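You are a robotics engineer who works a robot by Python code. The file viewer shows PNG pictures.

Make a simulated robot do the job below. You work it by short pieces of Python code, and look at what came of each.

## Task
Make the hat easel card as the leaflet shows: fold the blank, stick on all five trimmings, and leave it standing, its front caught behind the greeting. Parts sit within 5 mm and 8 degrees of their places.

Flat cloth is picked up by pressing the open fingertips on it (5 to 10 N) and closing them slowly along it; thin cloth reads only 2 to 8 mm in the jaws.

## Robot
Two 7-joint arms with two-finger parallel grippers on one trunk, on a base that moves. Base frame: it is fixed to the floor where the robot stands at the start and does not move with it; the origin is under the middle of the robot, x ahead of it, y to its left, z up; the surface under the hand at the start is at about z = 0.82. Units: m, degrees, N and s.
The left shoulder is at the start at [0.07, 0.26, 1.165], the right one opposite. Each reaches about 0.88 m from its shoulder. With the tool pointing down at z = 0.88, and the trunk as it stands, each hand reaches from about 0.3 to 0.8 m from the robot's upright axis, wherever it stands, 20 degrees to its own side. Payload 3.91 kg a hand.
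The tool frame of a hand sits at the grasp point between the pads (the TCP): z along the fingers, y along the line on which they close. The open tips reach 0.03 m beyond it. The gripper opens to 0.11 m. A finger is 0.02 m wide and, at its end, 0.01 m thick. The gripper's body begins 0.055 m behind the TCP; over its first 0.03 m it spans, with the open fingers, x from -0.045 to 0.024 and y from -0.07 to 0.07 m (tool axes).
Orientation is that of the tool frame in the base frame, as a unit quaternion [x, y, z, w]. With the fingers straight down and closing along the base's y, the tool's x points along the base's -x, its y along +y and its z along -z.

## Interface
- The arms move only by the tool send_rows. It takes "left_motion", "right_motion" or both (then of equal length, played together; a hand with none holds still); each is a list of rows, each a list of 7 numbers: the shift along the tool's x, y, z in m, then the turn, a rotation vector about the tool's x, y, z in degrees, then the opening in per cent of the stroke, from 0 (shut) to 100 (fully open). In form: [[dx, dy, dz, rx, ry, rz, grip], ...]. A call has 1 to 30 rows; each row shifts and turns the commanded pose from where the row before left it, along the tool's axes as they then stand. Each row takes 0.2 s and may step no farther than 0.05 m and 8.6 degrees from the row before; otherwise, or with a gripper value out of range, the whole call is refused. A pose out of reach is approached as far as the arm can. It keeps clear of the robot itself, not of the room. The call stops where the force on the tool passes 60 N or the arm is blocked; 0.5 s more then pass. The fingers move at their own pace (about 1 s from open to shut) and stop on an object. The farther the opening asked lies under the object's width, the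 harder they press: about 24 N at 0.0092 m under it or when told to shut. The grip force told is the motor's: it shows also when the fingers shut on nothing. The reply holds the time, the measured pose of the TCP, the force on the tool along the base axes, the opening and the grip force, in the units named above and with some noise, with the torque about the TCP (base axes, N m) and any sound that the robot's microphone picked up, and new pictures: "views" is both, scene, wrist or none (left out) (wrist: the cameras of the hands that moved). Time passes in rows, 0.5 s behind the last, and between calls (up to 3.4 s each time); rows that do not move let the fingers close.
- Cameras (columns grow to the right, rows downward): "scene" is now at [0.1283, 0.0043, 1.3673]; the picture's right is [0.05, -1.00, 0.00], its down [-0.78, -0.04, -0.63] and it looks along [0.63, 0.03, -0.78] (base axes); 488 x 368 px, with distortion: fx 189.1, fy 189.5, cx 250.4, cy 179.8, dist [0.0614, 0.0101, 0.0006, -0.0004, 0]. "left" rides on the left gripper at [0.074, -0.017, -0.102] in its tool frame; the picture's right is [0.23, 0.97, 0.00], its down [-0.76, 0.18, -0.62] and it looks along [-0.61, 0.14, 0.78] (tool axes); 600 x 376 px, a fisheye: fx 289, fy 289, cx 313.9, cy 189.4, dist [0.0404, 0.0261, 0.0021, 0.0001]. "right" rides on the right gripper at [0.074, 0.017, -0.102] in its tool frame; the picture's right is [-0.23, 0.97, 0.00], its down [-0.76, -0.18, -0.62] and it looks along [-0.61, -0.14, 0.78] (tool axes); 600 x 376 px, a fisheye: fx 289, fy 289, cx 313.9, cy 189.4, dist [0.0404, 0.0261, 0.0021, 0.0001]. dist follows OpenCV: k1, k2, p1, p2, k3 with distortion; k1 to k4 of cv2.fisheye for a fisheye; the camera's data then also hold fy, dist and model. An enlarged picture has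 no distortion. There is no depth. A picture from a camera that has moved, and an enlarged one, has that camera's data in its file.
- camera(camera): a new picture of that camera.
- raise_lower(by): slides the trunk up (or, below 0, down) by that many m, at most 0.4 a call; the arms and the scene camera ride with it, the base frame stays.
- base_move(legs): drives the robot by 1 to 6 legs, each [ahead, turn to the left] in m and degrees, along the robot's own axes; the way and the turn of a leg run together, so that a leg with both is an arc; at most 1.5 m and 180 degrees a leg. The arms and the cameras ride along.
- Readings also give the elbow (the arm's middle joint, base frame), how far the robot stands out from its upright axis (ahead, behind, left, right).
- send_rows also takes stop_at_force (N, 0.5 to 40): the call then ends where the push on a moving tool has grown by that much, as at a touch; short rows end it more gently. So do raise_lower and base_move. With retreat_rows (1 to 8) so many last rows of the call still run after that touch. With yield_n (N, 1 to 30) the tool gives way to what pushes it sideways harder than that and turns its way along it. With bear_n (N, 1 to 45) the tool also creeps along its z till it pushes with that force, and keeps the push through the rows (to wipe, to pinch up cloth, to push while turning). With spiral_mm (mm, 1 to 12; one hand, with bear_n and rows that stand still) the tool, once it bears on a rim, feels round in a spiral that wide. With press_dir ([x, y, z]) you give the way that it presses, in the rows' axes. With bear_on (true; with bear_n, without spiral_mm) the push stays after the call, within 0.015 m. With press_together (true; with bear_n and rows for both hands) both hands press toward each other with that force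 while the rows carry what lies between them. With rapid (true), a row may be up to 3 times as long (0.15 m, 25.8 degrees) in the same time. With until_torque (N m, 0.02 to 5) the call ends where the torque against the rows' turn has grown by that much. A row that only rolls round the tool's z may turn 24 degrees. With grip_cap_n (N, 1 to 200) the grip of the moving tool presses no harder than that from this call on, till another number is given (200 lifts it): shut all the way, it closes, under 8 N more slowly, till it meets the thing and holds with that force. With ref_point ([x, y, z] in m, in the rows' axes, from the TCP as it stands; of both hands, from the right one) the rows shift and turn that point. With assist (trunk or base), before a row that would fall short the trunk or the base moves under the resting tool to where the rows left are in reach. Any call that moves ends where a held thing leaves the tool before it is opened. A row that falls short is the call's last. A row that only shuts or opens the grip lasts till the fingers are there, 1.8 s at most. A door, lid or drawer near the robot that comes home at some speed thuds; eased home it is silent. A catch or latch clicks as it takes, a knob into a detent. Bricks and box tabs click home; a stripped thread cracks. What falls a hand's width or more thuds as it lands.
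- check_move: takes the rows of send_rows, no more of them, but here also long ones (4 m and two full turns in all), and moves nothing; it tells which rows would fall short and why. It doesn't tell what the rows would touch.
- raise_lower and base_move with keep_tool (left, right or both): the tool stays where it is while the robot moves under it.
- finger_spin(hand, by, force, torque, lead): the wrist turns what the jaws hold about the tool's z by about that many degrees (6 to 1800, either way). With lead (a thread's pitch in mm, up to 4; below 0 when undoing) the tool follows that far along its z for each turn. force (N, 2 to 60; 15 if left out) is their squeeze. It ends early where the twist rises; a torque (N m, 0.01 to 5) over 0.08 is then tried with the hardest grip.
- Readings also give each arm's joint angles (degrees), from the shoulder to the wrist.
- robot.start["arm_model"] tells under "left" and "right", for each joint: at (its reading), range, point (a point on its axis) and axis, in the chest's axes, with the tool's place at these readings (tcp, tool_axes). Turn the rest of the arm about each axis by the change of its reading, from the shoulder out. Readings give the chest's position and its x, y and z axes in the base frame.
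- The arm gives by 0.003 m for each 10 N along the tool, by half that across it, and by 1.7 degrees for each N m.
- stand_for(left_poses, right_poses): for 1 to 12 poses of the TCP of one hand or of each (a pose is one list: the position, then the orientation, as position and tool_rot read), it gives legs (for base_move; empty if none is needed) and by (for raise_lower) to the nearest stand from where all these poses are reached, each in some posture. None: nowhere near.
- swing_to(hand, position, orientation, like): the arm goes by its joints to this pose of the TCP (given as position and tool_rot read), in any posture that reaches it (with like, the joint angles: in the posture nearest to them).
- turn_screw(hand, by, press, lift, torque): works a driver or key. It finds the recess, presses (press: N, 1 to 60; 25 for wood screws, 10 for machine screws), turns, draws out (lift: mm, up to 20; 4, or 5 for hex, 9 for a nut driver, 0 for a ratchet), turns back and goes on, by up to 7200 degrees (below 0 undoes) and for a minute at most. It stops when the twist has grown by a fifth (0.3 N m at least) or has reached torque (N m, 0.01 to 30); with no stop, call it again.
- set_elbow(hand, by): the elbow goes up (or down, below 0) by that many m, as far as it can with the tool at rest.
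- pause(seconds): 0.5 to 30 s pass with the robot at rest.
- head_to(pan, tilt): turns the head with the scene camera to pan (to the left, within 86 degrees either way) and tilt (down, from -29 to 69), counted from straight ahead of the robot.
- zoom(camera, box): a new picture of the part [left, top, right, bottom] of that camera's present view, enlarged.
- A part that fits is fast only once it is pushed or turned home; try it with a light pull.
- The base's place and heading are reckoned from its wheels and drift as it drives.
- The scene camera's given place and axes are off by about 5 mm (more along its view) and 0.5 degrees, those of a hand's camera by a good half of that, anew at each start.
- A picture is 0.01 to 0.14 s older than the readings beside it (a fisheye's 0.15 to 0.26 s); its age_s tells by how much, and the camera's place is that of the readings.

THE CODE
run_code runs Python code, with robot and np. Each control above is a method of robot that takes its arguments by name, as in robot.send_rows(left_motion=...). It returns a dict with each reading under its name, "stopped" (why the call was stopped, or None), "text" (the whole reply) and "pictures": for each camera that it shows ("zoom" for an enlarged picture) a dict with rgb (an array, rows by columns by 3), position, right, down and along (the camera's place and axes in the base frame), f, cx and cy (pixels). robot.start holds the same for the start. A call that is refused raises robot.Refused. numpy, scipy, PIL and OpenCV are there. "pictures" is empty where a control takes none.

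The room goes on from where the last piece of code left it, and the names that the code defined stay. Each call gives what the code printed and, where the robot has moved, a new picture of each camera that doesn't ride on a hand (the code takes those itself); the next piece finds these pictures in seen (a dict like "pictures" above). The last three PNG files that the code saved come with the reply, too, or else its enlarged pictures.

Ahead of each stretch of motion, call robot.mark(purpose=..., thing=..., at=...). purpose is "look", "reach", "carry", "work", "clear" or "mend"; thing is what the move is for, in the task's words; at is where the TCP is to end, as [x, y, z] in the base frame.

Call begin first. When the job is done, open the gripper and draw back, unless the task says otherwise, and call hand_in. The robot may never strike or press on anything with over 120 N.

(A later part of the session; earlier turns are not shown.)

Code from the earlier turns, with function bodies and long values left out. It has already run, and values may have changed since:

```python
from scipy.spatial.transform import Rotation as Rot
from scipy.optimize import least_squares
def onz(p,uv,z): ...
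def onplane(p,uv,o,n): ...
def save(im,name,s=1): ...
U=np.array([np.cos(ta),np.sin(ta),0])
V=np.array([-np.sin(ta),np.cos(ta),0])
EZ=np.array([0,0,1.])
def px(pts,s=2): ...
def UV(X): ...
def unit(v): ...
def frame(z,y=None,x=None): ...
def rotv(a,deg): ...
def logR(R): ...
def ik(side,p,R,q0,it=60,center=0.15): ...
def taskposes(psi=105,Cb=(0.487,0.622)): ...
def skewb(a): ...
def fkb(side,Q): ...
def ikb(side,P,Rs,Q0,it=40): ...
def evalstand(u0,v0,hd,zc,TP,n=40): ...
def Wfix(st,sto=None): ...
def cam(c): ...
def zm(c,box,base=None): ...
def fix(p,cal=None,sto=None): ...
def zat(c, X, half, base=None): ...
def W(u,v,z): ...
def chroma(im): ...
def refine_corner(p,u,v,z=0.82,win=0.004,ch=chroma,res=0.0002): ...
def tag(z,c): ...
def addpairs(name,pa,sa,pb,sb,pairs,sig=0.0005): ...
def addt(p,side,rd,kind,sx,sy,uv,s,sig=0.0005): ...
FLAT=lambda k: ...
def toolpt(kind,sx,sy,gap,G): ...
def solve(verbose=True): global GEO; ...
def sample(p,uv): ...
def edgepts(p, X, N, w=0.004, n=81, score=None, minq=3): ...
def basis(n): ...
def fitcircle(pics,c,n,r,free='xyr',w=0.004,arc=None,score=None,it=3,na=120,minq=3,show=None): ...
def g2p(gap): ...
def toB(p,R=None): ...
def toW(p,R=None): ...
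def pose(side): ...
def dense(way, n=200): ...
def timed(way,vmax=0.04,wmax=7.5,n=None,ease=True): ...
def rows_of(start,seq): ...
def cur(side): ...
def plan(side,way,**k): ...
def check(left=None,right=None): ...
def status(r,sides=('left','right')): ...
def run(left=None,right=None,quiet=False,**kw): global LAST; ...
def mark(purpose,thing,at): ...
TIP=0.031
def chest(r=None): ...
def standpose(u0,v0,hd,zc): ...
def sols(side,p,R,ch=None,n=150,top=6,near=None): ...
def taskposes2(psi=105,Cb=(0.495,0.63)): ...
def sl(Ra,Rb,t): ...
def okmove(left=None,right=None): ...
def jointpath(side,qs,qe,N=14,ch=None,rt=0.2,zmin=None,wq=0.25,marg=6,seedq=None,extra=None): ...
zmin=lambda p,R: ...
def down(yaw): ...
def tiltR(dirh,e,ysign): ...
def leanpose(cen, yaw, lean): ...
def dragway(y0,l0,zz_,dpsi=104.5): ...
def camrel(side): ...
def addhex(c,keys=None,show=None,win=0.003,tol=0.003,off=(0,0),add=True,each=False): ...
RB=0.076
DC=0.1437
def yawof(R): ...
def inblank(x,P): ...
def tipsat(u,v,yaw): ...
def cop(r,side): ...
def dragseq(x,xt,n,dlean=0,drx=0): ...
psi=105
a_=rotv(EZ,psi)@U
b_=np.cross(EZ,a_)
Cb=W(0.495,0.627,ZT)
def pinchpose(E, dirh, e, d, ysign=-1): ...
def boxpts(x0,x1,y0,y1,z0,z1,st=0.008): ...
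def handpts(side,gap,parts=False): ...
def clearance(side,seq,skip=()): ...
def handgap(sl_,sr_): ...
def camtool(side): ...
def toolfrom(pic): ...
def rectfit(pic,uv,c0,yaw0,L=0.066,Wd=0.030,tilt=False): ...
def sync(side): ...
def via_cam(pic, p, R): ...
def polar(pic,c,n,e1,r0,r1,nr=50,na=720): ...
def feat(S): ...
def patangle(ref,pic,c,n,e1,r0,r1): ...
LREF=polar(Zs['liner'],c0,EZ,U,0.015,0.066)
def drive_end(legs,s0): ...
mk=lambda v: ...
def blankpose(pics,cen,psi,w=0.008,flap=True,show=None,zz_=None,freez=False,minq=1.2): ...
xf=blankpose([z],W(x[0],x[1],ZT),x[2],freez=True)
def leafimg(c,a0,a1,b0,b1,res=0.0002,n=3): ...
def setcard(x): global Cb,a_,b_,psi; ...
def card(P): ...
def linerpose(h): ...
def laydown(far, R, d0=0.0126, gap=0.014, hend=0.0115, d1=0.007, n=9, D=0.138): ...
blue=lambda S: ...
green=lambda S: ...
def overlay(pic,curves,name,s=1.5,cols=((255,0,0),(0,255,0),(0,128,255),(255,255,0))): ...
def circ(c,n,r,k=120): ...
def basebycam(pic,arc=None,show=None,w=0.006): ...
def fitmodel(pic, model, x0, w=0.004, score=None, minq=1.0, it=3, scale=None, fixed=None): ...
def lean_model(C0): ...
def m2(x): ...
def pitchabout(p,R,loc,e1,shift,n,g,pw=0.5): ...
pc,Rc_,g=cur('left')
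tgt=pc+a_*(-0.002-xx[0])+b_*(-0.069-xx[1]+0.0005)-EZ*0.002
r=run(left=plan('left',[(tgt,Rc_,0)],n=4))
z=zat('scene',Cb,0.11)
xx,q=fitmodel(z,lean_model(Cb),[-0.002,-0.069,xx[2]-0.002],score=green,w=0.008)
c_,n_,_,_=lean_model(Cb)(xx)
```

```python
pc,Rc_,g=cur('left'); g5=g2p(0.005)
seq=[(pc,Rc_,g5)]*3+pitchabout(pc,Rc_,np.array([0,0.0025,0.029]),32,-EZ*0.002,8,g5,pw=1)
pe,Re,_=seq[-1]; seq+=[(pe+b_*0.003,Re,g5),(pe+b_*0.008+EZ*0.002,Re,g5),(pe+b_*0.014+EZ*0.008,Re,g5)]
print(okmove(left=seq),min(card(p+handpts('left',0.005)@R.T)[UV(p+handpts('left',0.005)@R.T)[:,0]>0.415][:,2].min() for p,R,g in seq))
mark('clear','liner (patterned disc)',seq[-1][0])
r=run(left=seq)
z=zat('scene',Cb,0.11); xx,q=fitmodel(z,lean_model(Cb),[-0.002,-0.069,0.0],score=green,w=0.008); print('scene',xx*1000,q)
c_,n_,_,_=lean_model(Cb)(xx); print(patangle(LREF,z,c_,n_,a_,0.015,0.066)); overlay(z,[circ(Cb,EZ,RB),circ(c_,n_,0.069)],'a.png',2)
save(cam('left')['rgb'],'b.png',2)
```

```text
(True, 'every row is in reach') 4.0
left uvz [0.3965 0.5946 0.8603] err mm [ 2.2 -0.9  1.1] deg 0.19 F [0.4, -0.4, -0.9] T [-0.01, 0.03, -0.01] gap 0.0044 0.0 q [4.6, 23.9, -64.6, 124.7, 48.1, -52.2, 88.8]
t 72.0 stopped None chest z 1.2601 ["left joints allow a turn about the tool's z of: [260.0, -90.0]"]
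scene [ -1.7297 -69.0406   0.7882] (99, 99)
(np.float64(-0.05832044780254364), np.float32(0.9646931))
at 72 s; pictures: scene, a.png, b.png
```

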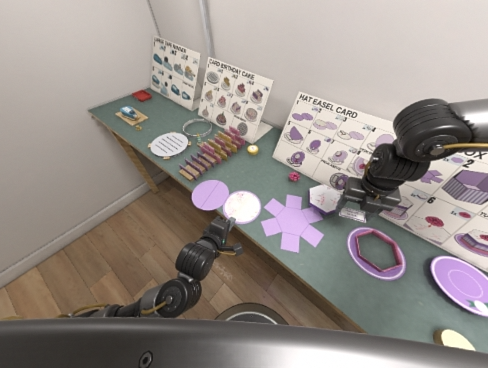

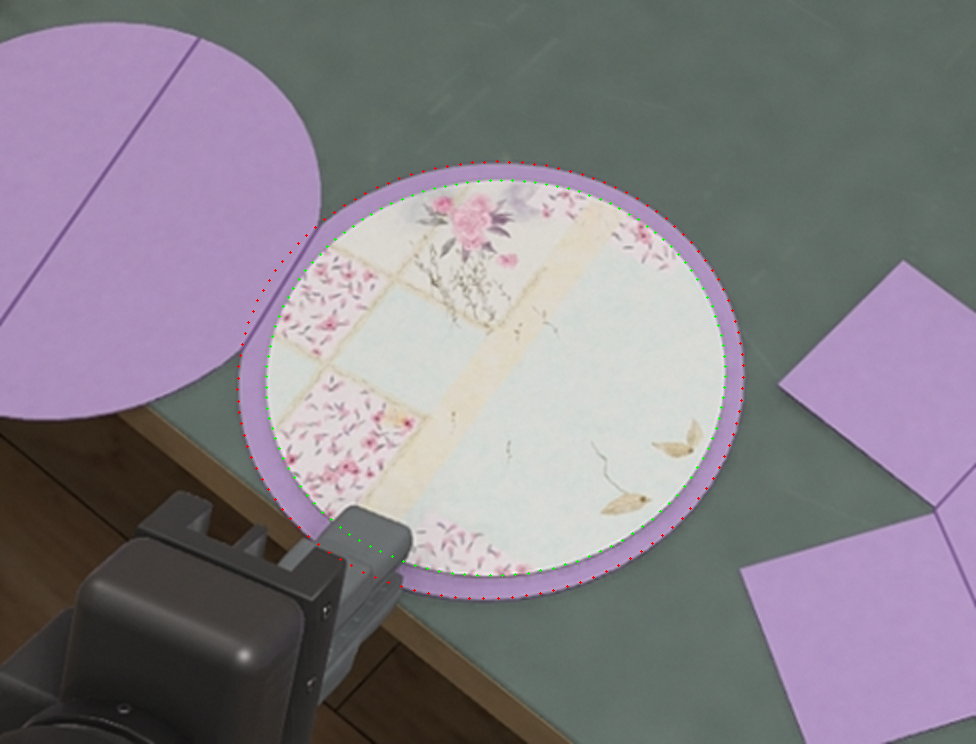

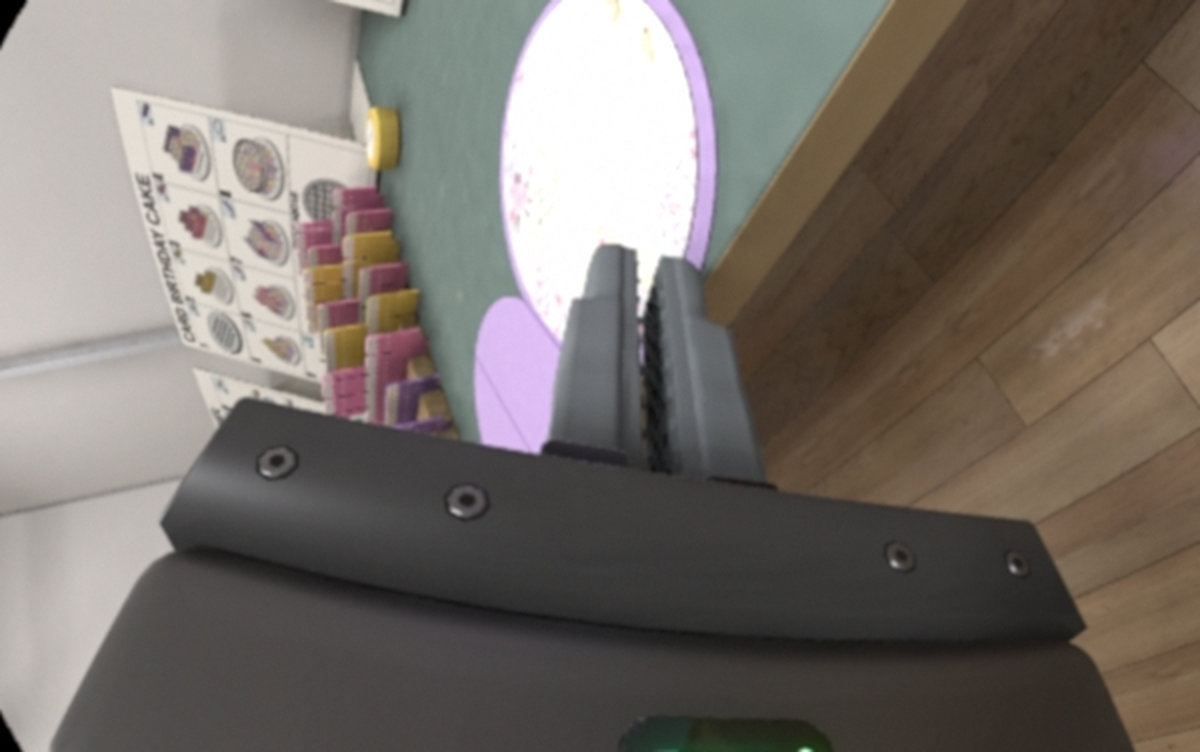

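```python
pc,Rc_,g=cur('left')
Rp=rotv(unit(np.cross(Rc_[:,2],-EZ)),20)@Rc_; loc=np.array([0,0.009,0.030])
tp=Cb-a_*0.002+EZ*0.0007
seq=plan('left',[(tp+b_*0.03+EZ*0.02-Rp@loc,sl(Rc_,Rp,0.7),0),(tp+EZ*0.006-Rp@loc,Rp,0)],vmax=0.025); print(len(seq),okmove(left=seq),clearance('left',seq))
mark('work','liner (patterned disc)',tp-Rp@loc)
r=run(left=seq)
pc,Rc_,g=cur('left')
r=run(left=[(pc,Rc_,0)]*12,bear_n=12,press_dir=[float(t_) for t_ in Rc_.T@-EZ])
print('tip',card(pose('left')[0]+pose('left')[1]@loc))
z=zat('scene',Cb,0.11); overlay(z,[circ(Cb,EZ,RB),circ(Cb-a_*0.002+EZ*0.0008,EZ,0.069)],'a.png',2)
```

```text
6 (True, 'every row is in reach') {'table': (7, 5)}
left uvz [0.4813 0.6189 0.8557] err mm [-2.6  0.2  0.1] deg 0.32 F [-0.2, 0.3, 0.4] T [-0.01, 0.03, -0.01] gap 0.0 18.4 q [9.3, 3.4, -34.6, 111.5, 9.1, -80.1, 96.6]
t 73.7 stopped None chest z 1.2602 ["left joints allow a turn about the tool's z of: [360.0, -100.0]"]
left uvz [0.482  0.6192 0.8497] err mm [-1.9  0.3 -5.9] deg 0.9 F [-0.53, 0.82, 10.15] T [0.0, -0.11, 0.04] gap 0.0 18.7 q [8.8, 3.6, -34.7, 110.7, 9.4, -78.0, 96.5]
t 76.3 stopped None chest z 1.2602 ["left joints allow a turn about the tool's z of: [360.0, -70.0]"]
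tip [-1.7  1.5  1. ]
at 76 s; pictures: scene, a.png
```

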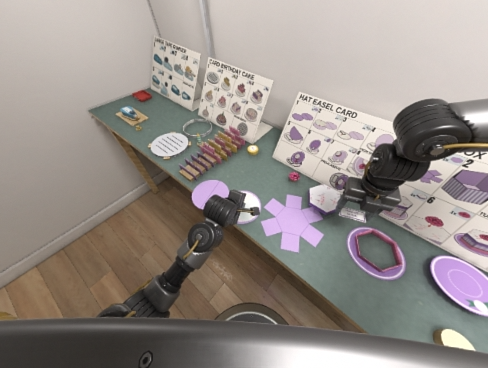

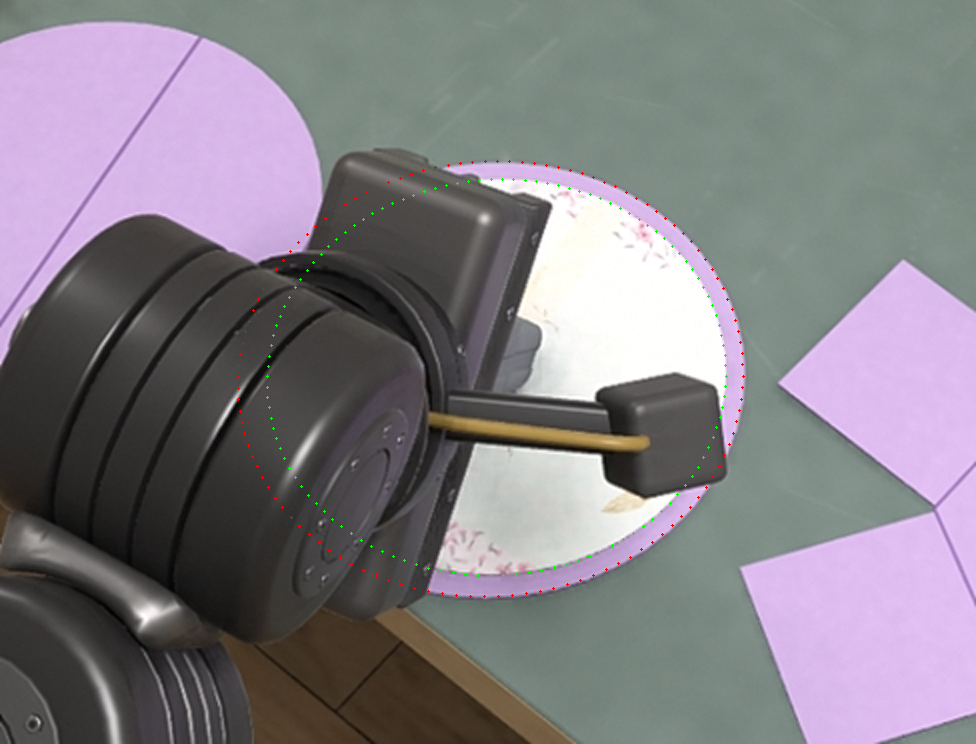

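```python
PR=cam('right'); zg3=zat('right',toolfrom(PR)[0]-EZ*0.028,0.055,PR)
def greetfit(pic,c0,yaw0):
    # purple frame's outer edge, 66 x 30 mm
    x=np.r_[c0,yaw0,0,0]; f=fix(pic); t=np.linspace(-0.85,0.85,14)
    L=np.vstack([np.c_[0*t+0.015,t*0.033],np.c_[0*t-0.015,t*0.033],np.c_[t*0.015,0*t+0.033],np.c_[t*0.015,0*t-0.033]]); L=np.c_[L,0*L[:,0]]
    N=np.repeat([[1,0,0],[-1,0,0],[0,1,0],[0,-1,0.]],14,0)
    Rm=lambda x: rotv(EZ,x[3]-14.4)@Rot.from_rotvec([x[4],x[5],0]).as_matrix()
    for w in (0.0015,0.001,0.001):
        R=Rm(x); uv,ok,tt=edgepts(pic,x[:3]+L@R.T,N@R.T,w=w,score=lambda S:-S[...,1],minq=1.5)
        def res(x):
            R=Rm(x); P=(onplane(f,uv,x[:3],R[:,2])-x[:3])@R; return np.r_[((P-L[ok])*N[ok]).sum(1),x[4:]*0.02]
        s=least_squares(res,x,loss='cauchy',f_scale=0.0002,x_scale=[.001,.001,.001,.5,.01,.01]); x=s.x
    return x,Rm(x),(len(uv),int((np.abs(s.fun)<0.0003).sum()-2))
a,b=toolfrom(PR); yw=np.degrees(np.arctan2(b[:,0]@V,b[:,0]@U))
xg,Rg,q=greetfit(zg3,a+b@[-0.0003,0,0.0278],yw); GT=(xg[:3]-a)@b; GR_=b.T@Rg; print(GT*1000,xg[3]-yw,np.degrees(xg[4:]),q)
sync('left'); sync('right')
pl,Rl,g=cur('left'); Rf0=frame(-b_,y=-EZ)
preF=Cb+a_*DC+b_*(0.076+0.02+TIP)+EZ*0.003
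sq=plan('left',[(pl+EZ*0.025+b_*0.01,Rl,2),(Cb+a_*0.07+b_*0.115+EZ*0.065,sl(Rl,Rf0,0.55),10),(preF,Rf0,g2p(0.018))],n=14)
RGp=rotv(EZ,-(xg[3]-yw))@frame(-EZ,x=a_); GA=-0.0372; pGp=Cb+a_*GA+EZ*(0.0008+0.0043+0.012)-RGp@GT
pr,Rr,g=cur('right')
sr=plan('right',[((pr+pGp)/2+EZ*0.035,sl(Rr,RGp,0.5),0),(pGp+EZ*0.025,RGp,0),(pGp,RGp,0)],n=16); sr=[(pr,Rr,0)]*2+sr
print(len(plan('right',[((pr+pGp)/2+EZ*0.035,sl(Rr,RGp,0.5),0),(pGp+EZ*0.025,RGp,0),(pGp,RGp,0)])))
sq+=[sq[-1]]*(len(sr)-len(sq))
w72=lambda s_:[(p,R,64) for p,R,g in s_]
print(okmove(left=sq,right=sr),clearance('left',sq[1:]),clearance('right',w72(sr)),handgap(sq,w72(sr)))
```

```text
[-0.6621  0.0744 26.1322] 0.21504806698499834 [-0.0783  0.5751] (56, 55)
14
(True, 'every row is in reach') {'table': (28, 0)} {'table': (14, 17)} 153
at 76 s; pictures: scene, 453_zoom.png
```

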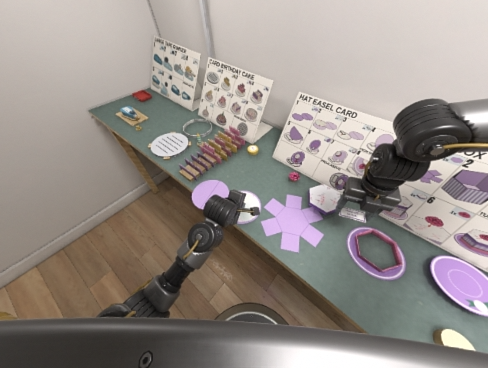

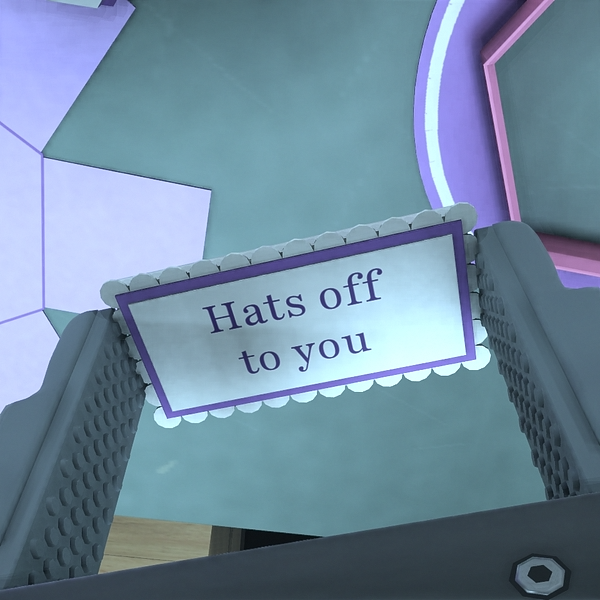

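```python
mark('carry','greeting',pGp)
r=run(left=sq,right=sr)
PL=cam('left'); PR=cam('right'); save(PR['rgb'],'a.png',2); save(PL['rgb'],'b.png',2)
z=zat('scene',Cb+a_*0.06,0.17); save(z['rgb'],'c.png',2)
```

```text
left uvz [0.3348 0.7282 0.8188] err mm [ 0.2 -1.7 -3.9] deg 0.92 F [1.1, 0.7, -0.3] T [0.02, -0.03, 0.02] gap 0.0182 0.0 q [-12.5, 32.3, -35.1, 101.6, 21.5, 9.6, 113.2]
right uvz [0.5052 0.5915 0.8631] err mm [2.  2.2 0.2] deg 0.17 F [-0.7, -0.4, 0.0] T [0.01, 0.02, 0.04] gap 0.0696 9.4 q [90.4, -9.4, -122.3, 76.0, -58.2, 7.7, -71.6]
t 80.4 stopped None chest z 1.2601 ["left joints allow a turn about the tool's z of: [300.0, -70.0]", "right joints allow a turn about the tool's z of: [260.0, -110.0]"]
at 80 s; pictures: scene, a.png, b.png, c.png
```

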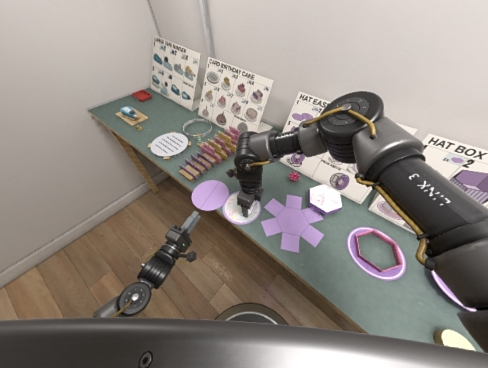

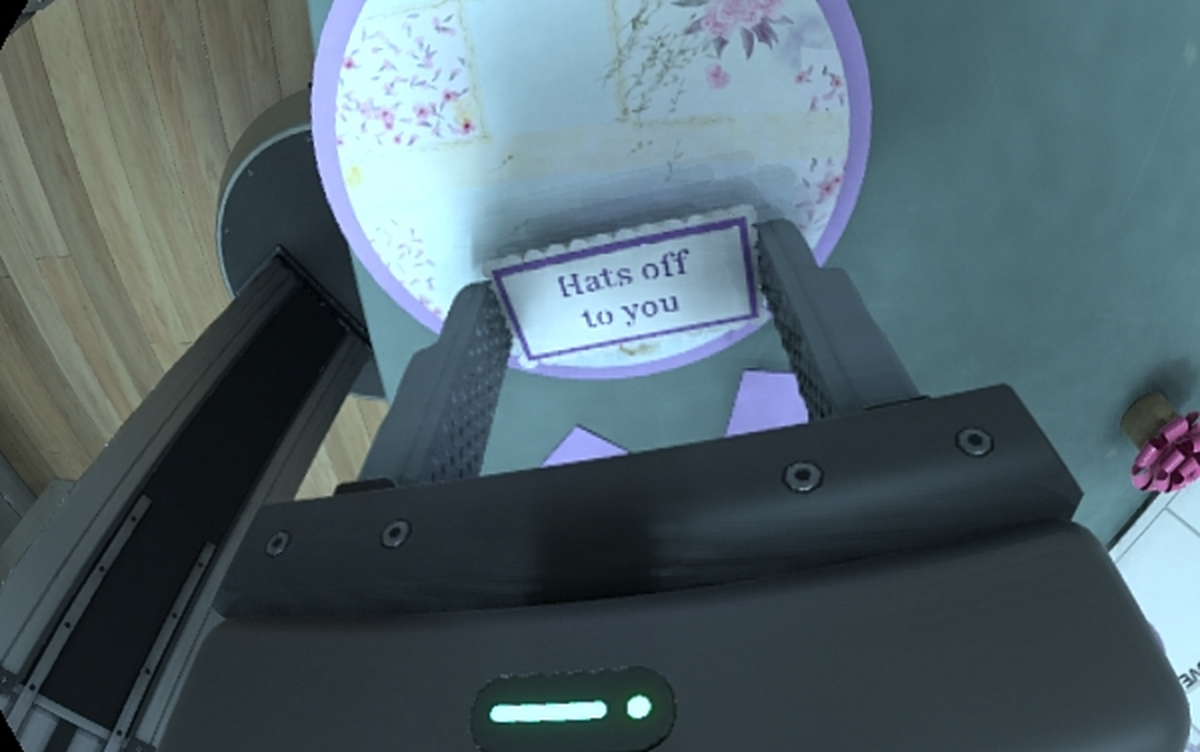

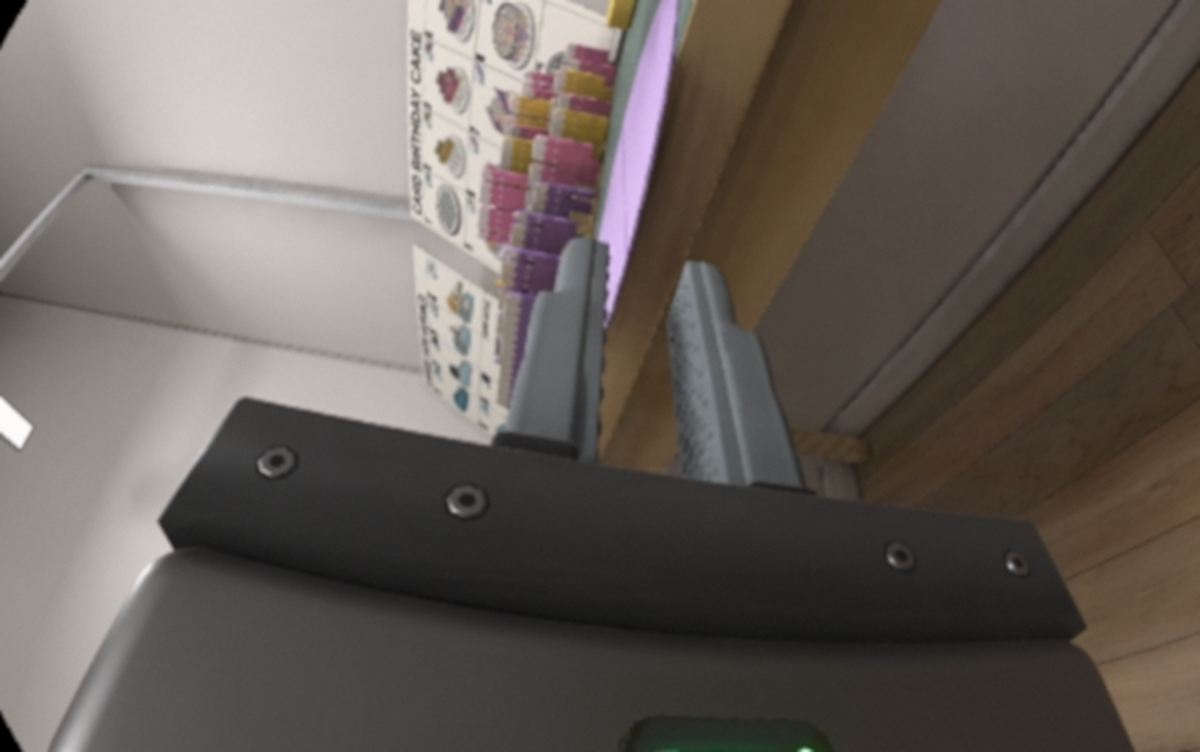

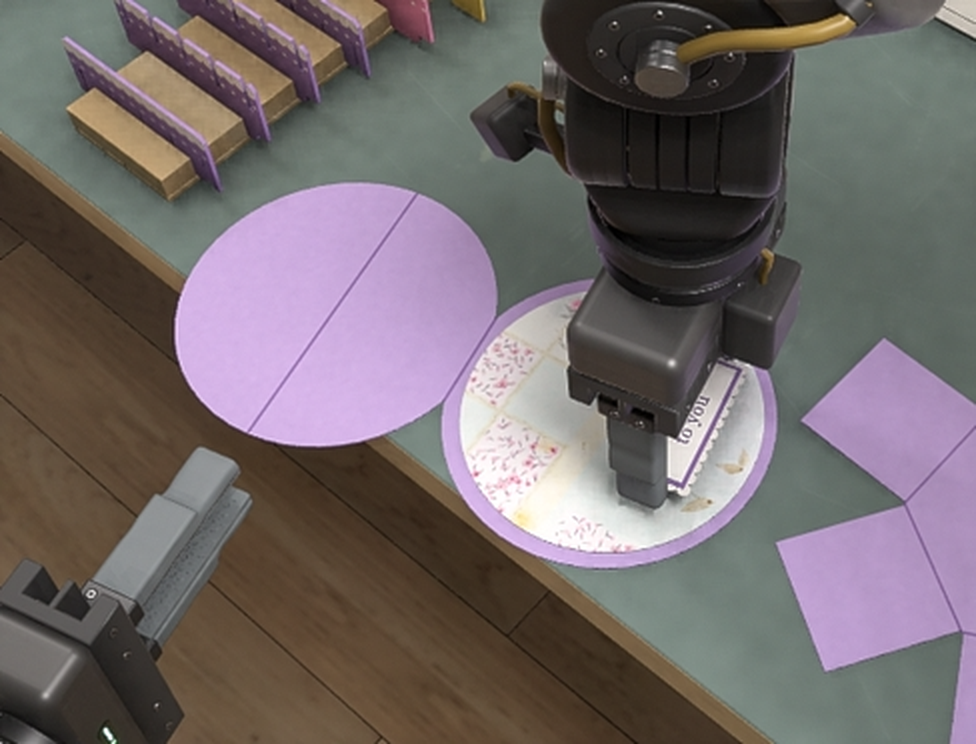

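```python
xb=blankpose([z],Cb,psi,w=0.003,zz_=Cb[2]); print(xb-xf); setcard(xb)
cL,_,_,q=fitcircle([z],Cb-a_*0.002+EZ*0.0009,EZ,0.069,'xy',w=0.003,score=green); print('liner by scene',card(cL),q)
zR=zat('right',Cb,0.1,PR)
cB,_,_,q=fitcircle([zR],Cb,EZ,RB,'xyz',w=0.004,score=blue,minq=1.2,arc=lambda N,i:(N@a_<0.9)); print('base by right',card(cB),q)
cL2,_,_,q=fitcircle([zR],cB-a_*0.002+EZ*0.0009,EZ,0.069,'xyz',w=0.003,score=green); print('liner by right rel. base',card(cL2)-card(cB),q,patangle(LREF,zR,cL2,EZ,a_,0.03,0.066))
a,b=toolfrom(PR); gc=a+b@GT; print('greeting top rel. base',card(gc)-card(cB),'yaw',np.degrees(np.arctan2((b@GR_)[:,0]@b_,(b@GR_)[:,0]@a_)),'tilt',np.degrees((b@GR_)[:,2]@np.c_[a_,b_]))
pr,Rr=pose('right'); print('by readings',card(pr+Rr@GT))
zg4=zat('scene',gc,0.06)
loc=np.array([[x_,y_,0] for x_ in (-.015,.015) for y_ in np.linspace(-.033,.033,23)]+[[x_,y_,0] for y_ in (-.033,.033) for x_ in np.linspace(-.015,.015,11)])
overlay(zg4,[Cb+(gc-cB)+loc@(b@GR_).T],'a.png',2)
```

```text
blank [  0.4919   0.6234 104.792    0.8197] n 184 inl 160
[-0.0024 -0.0008 -0.3302  0.    ]
liner by scene [-1.3 -0.5  0.9] (96, 90, 0.15)
base by right [ 1.6 -0.2  0. ] (90, 86, 0.06)
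liner by right rel. base [-1.2 -0.3  1.1] (96, 91, 0.06) (np.float64(-0.038721963763237), np.float32(0.29501393))
greeting top rel. base [-35.4  -3.3  17.2] yaw 0.3151357064823497 tilt [0.4894 0.2429]
by readings [-34.8  -4.8  17.3]
at 80 s; pictures: a.png
```

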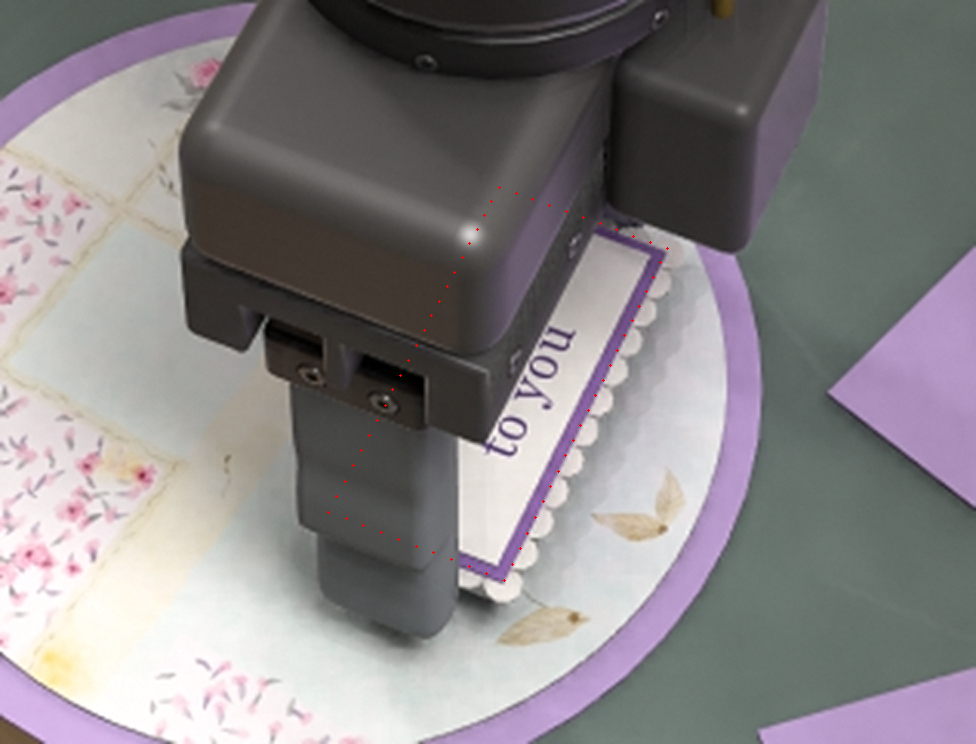

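```python
pc,Rc_,g=cur('right')
Rn=rotv(EZ,-0.3)@Rc_; tgt=pc+a_*(-0.0371+0.0354)+b_*(0.0031)-EZ*0.0095
mark('carry','greeting',tgt)
r=run(right=plan('right',[(tgt,Rn,0)],n=3),grip_cap_n=18)
def greetrel():
    PR=cam('right'); zR=zat('right',Cb,0.1,PR)
    cB,_,_,q=fitcircle([zR],Cb,EZ,RB,'xyz',w=0.004,score=blue,minq=1.2,arc=lambda N,i:(N@a_<0.9))
    cL2,_,_,q2=fitcircle([zR],cB-a_*0.0013+EZ*0.0009,EZ,0.069,'xyz',w=0.003,score=green)
    a,b=toolfrom(PR); return PR,cB,cL2,a,b
PR,cB,cL2,a,b=greetrel(); zg3=zat('right',a+b@GT,0.055,PR)
xg,Rg,q=greetfit(zg3,a+b@GT,psi); print('greeting top rel. base',card(xg[:3])-card(cB),'yaw',xg[3]-psi,np.degrees(xg[4:]),q,'in tool',(xg[:3]-a)@b*1000,'liner',card(cL2)-card(cB))
save(zg3['rgb'],'a.png',1.5)
```

```text
right uvz [0.5016 0.5873 0.8544] err mm [0.6 0.7 1. ] deg 0.26 F [-0.3, 0.3, 0.1] T [-0.02, -0.01, 0.0] gap 0.0692 18.3 q [89.3, -9.3, -122.6, 76.4, -57.9, 6.5, -70.9]
t 81.3 stopped None chest z 1.2601 ["right joints allow a turn about the tool's z of: [260.0, -110.0]"]
greeting top rel. base [-37.1   0.1   9.2] yaw -0.15395376350808476 [-0.2208  0.5041] (55, 54) in tool [-0.6431  0.0868 26.1199] liner [-1.3 -0.4  1. ]
at 81 s; pictures: scene, a.png
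```

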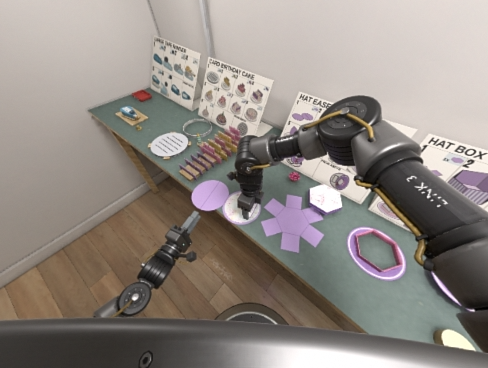

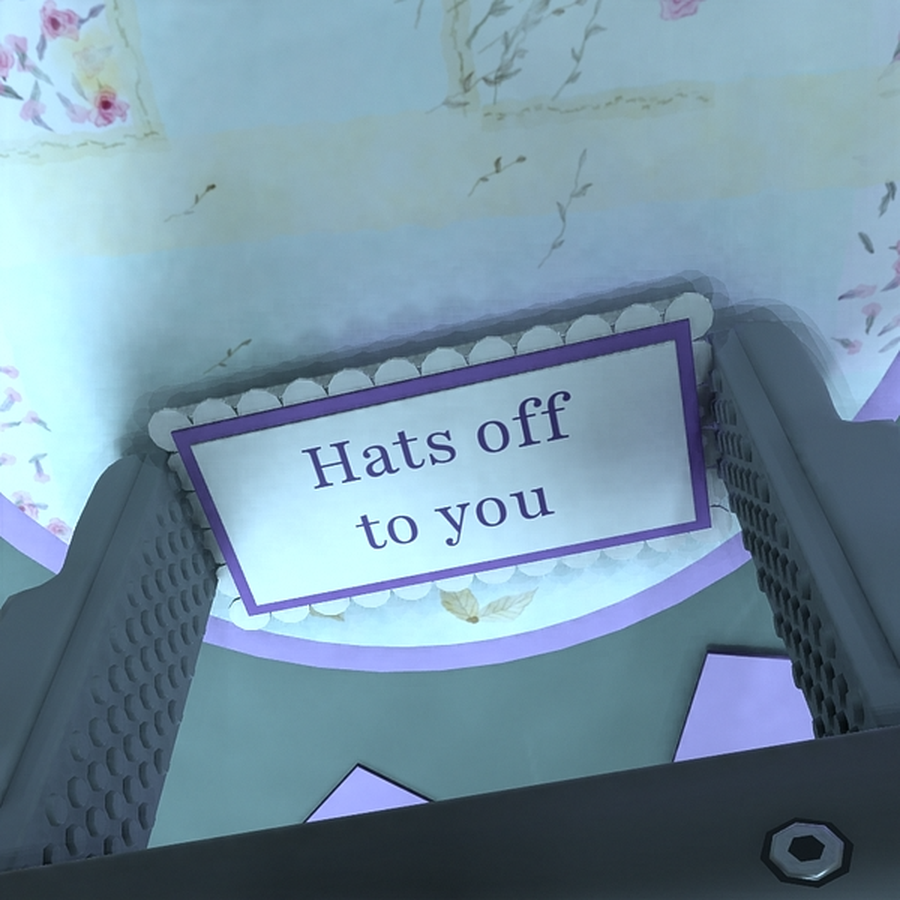

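```python
pc,Rc_,g=cur('right')
mark('work','greeting',pc-EZ*0.004)
r=run(right=[(pc-EZ*0.002,Rc_,0)]*10,bear_n=3)
PR,cB,cL2,a,b=greetrel(); zg3=zat('right',a+b@GT,0.055,PR)
xg,Rg,q=greetfit(zg3,a+b@GT,psi); print('greeting top rel. base',card(xg[:3])-card(cB),'yaw',xg[3]-psi,np.degrees(xg[4:]),q,'in tool',(xg[:3]-a)@b*1000,'liner',card(cL2)-card(cB),'base',card(cB))
save(zg3['rgb'],'a.png',1.5); save(zat('scene',Cb-a_*0.037+b_*0.025,0.035)['rgb'],'b.png',2)
```

```text
right uvz [0.5017 0.5878 0.8528] err mm [0.8 1.2 1.4] deg 0.33 F [-0.05, -0.79, 3.43] T [-0.02, 0.02, -0.01] gap 0.0692 18.1 q [89.2, -9.4, -122.7, 76.1, -57.9, 6.6, -71.1]
t 83.5 stopped None chest z 1.2601 ["right joints allow a turn about the tool's z of: [260.0, -110.0]"]
greeting top rel. base [-38.1   0.5   6.5] yaw -0.22555934509742315 [-0.3006  0.676 ] (56, 56) in tool [-0.6486  0.0916 26.1198] liner [-1.2 -0.3  1. ] base [0.9 0.2 0.2]
at 84 s; pictures: scene, a.png, b.png
```

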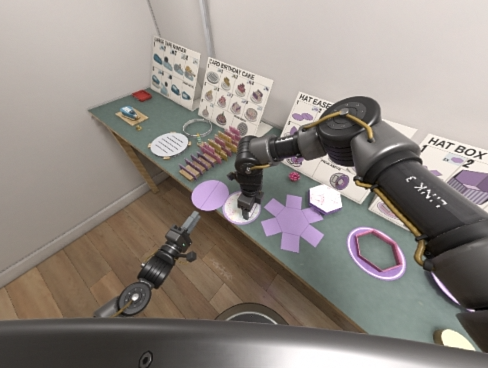

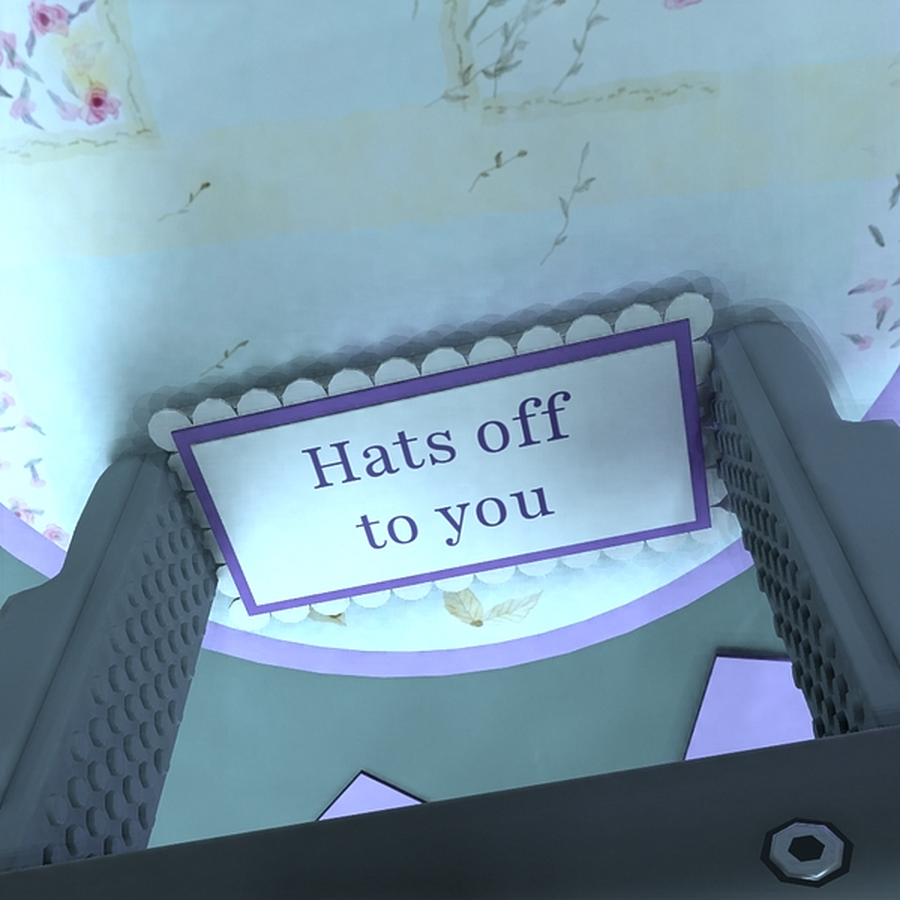

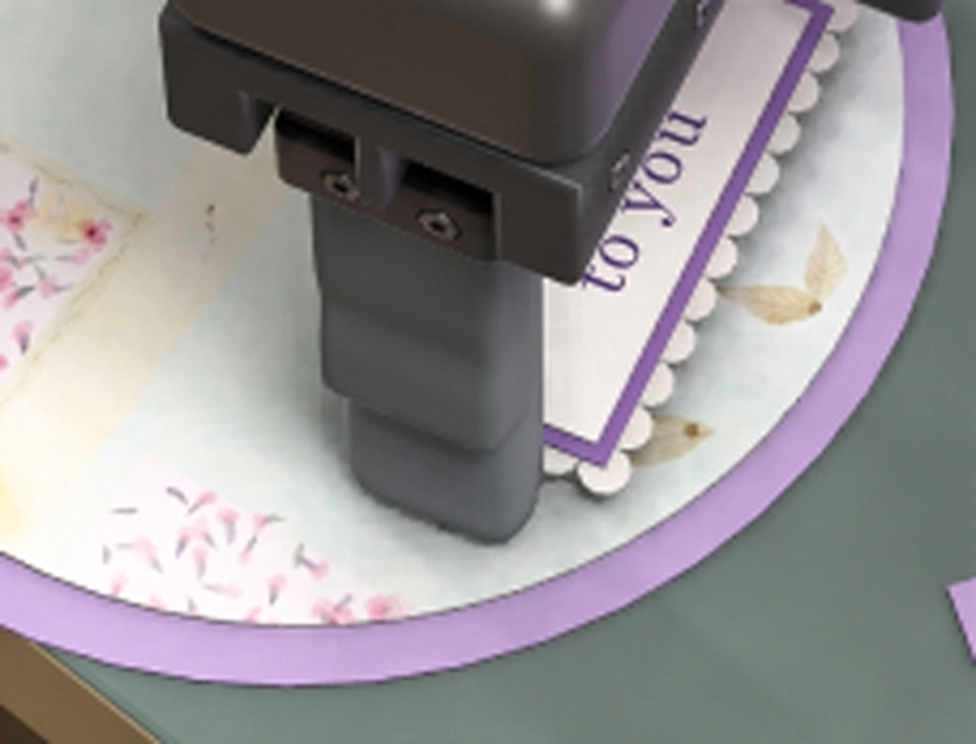

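```python
zs_=zat('scene',Cb-a_*0.037+b_*0.025,0.035)
print('front corner by scene',card(onz(fix(zs_),px([602,464]),Cb[2]+0.006)))
sync('right'); pc,Rc_,g=cur('right')
mark('work','greeting',pc+EZ*0.003)
r=run(right=[(pc+EZ*0.002,Rc_,0),(pc+EZ*0.004,Rc_,0)])
PR,cB,cL2,a,b=greetrel(); zg3=zat('right',a+b@GT,0.055,PR)
xg,Rg,q=greetfit(zg3,a+b@GT,psi); print('greeting top rel. base',card(xg[:3])-card(cB),'yaw',xg[3]-psi,'in tool',(xg[:3]-a)@b*1000,'liner',card(cL2)-card(cB),'base',card(cB))
save(zg3['rgb'],'a.png',1.5); save(zat('scene',Cb-a_*0.037+b_*0.025,0.035)['rgb'],'b.png',2)
```

```text
front corner by scene [-53.7  33.7   6. ]
right uvz [0.5014 0.5863 0.8549] err mm [-0.6 -1.4 -1.9] deg 0.08 F [-0.8, -0.8, 0.4] T [0.0, 0.0, -0.02] gap 0.0692 18.4 q [89.4, -9.3, -122.6, 76.4, -58.0, 6.6, -70.9]
t 84.3 stopped None chest z 1.2601 ["right joints allow a turn about the tool's z of: [250.0, -110.0]"]
greeting top rel. base [-38.3   0.5   6.5] yaw -0.23501877300621743 in tool [-0.6466  0.0902 26.117 ] liner [-1.3 -0.4  1. ] base [ 0.9 -0.3  1.7]
at 84 s; pictures: scene, a.png, b.png
```

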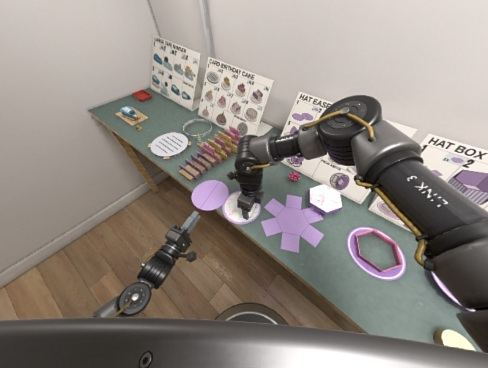

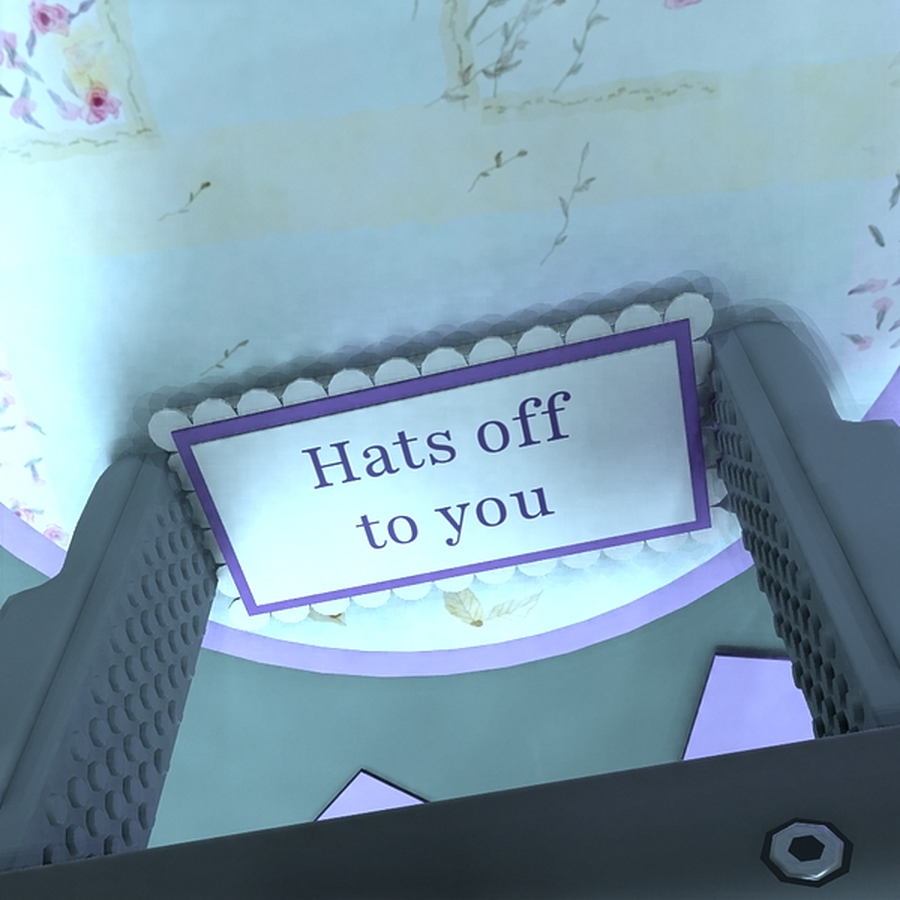

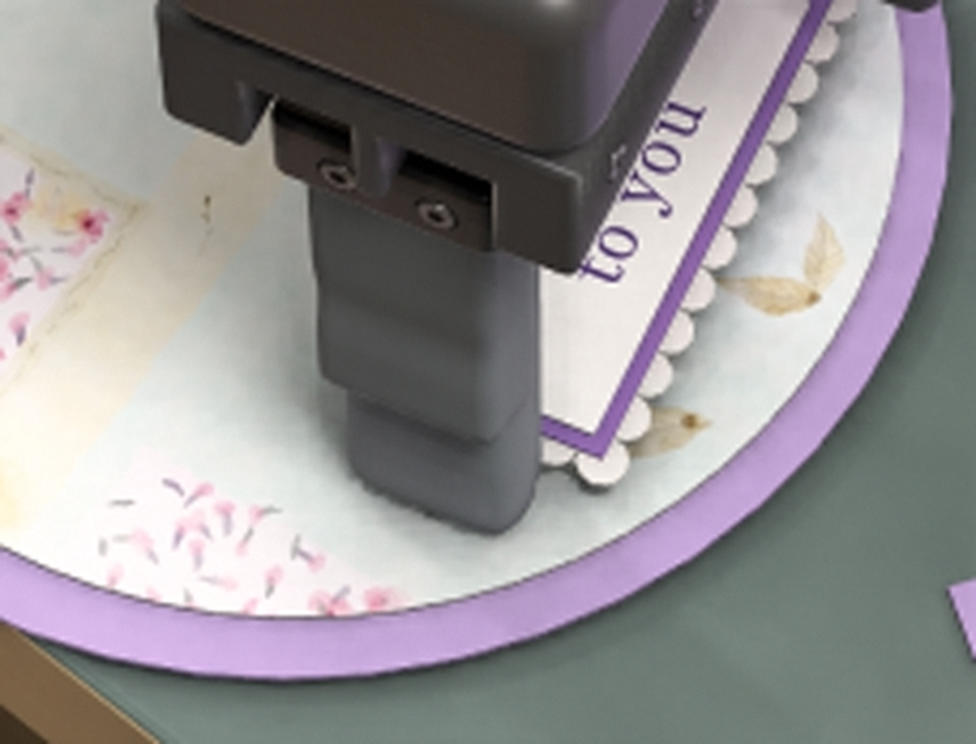

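```python
pc,Rc_,g=cur('right')
pd=pc+U*0.005-EZ*0.0025
mark('carry','blank with liner and greeting',pd)
r=run(right=[(pc+U*0.003,Rc_,0),(pc+U*0.005-EZ*0.001,Rc_,0),(pd,Rc_,0),(pd,Rc_,0)]+[(pd,Rc_,78)]*3)
Rh=frame(a_-EZ,x=EZ); lowR=np.array([-0.0097,0,0.0315])
pw=Cb+U*0.005-a_*0.105+EZ*0.022-Rh@lowR
seq=plan('right',[(pd+EZ*0.02,Rc_,78),((pd+pw)/2+EZ*0.03,sl(Rc_,Rh,0.5),50),(pw,Rh,18)]); print(len(seq),okmove(right=seq),clearance('right',seq),handgap([cur('left')],seq))
mark('clear','greeting',pw)
r=run(right=seq)
z=zat('scene',Cb+a_*0.06,0.17)
xb=blankpose([z],Cb+U*0.005,psi,w=0.004,zz_=Cb[2]); setcard(xb); save(z['rgb'],'a.png',2)
PR=cam('right'); save(PR['rgb'],'b.png',2)
```

```text
right uvz [0.5074 0.5867 0.851 ] err mm [ 0.5 -1.3 -3.3] deg 0.11 F [-0.06, 0.09, 0.09] T [0.01, -0.02, -0.02] gap 0.086 0.1 q [89.2, -9.2, -123.0, 75.4, -57.7, 7.0, -71.8]
t 85.9 stopped None chest z 1.2601 ["right joints allow a turn about the tool's z of: [260.0, -110.0]"]
8 (True, 'every row is in reach') {'table': (24, 7), 'lid': (43, 7)} 165
right uvz [0.5274 0.5049 0.8702] err mm [-0.7 -2.  -0.6] deg 0.23 F [0.2, 0.3, -0.1] T [0.02, -0.02, -0.02] gap 0.0237 0.1 q [76.1, 33.3, -116.6, 110.6, -12.9, -19.0, -103.0]
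t 88.0 stopped None chest z 1.2601 ["right joints allow a turn about the tool's z of: [290.0, -80.0]"]
blank [  0.4976   0.6235 104.7732   0.8197] n 202 inl 174
at 88 s; pictures: scene, a.png, b.png
```

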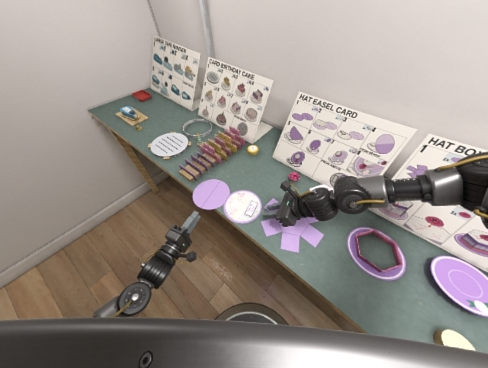

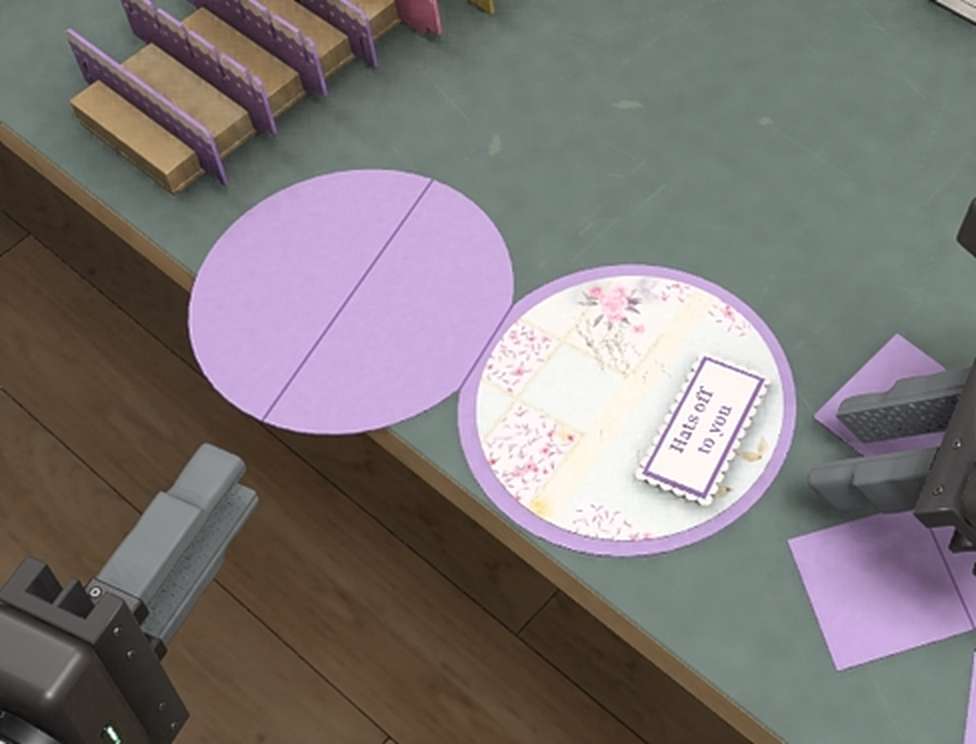

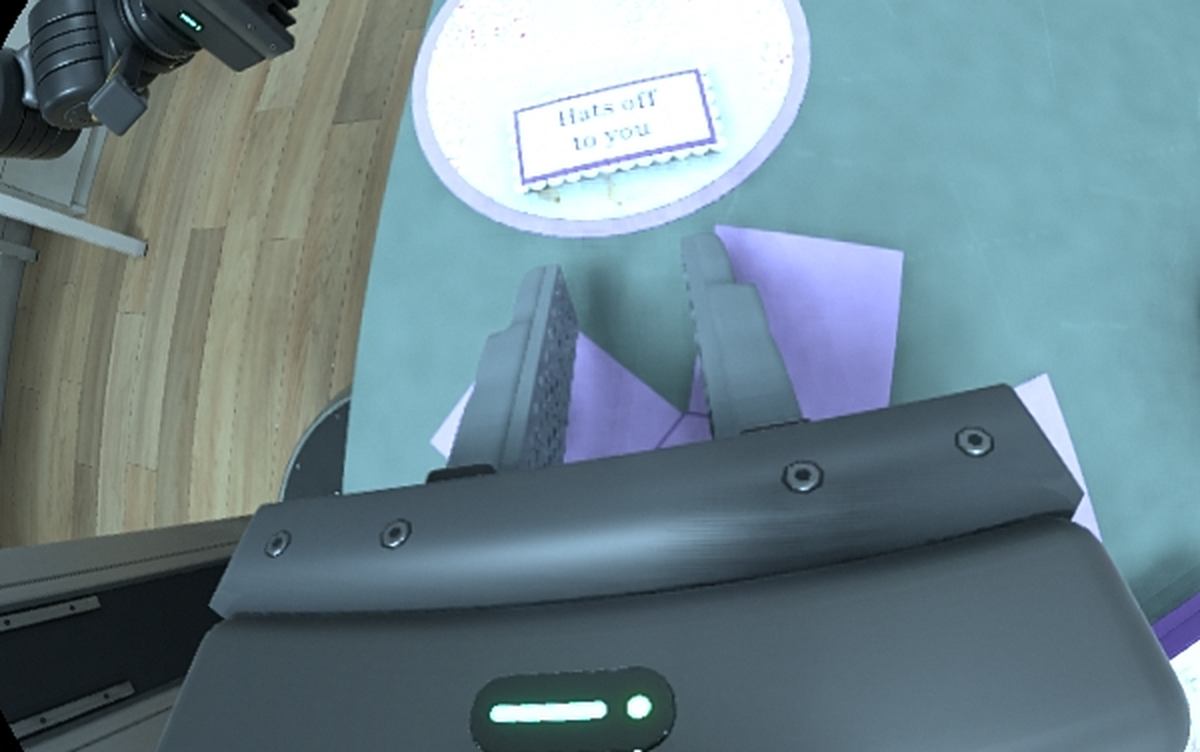

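```python
xg,Rg,q=greetfit(zat('scene',Cb-a_*0.038,0.06),Cb-a_*0.038+EZ*0.0058,psi); print('greeting by scene',card(xg[:3]),xg[3]-psi,q)
PL=cam('left'); Cf=Cb+a_*DC; zL=zat('left',Cf+b_*0.03,0.085,PL)
cF,_,_,q=fitcircle([zL],Cf,EZ,RB,'z',w=0.012,score=blue,minq=0.5,arc=lambda N,i:(N@b_>0.5)&(N@a_<0.3),show='a.png'); a,b=toolfrom(PL)
print('flap by left',card(cF),q,'tool by cam',card(a),'readings',card(pose('left')[0]), np.degrees(Rot.from_matrix(pose('left')[1]@frame(-b_,y=-EZ).T).as_rotvec()))
```

```text
greeting by scene [-39.5   2.4   8.8] -0.23028006629795073 (56, 56)
flap by left [143.7   0.    1.1] (25, 6, 1.49) tool by cam [143.5 128.   -0.6] readings [142.5 130.6  -0.8] [-0.0601  0.8588  0.0276]
at 88 s; pictures: a.png
```

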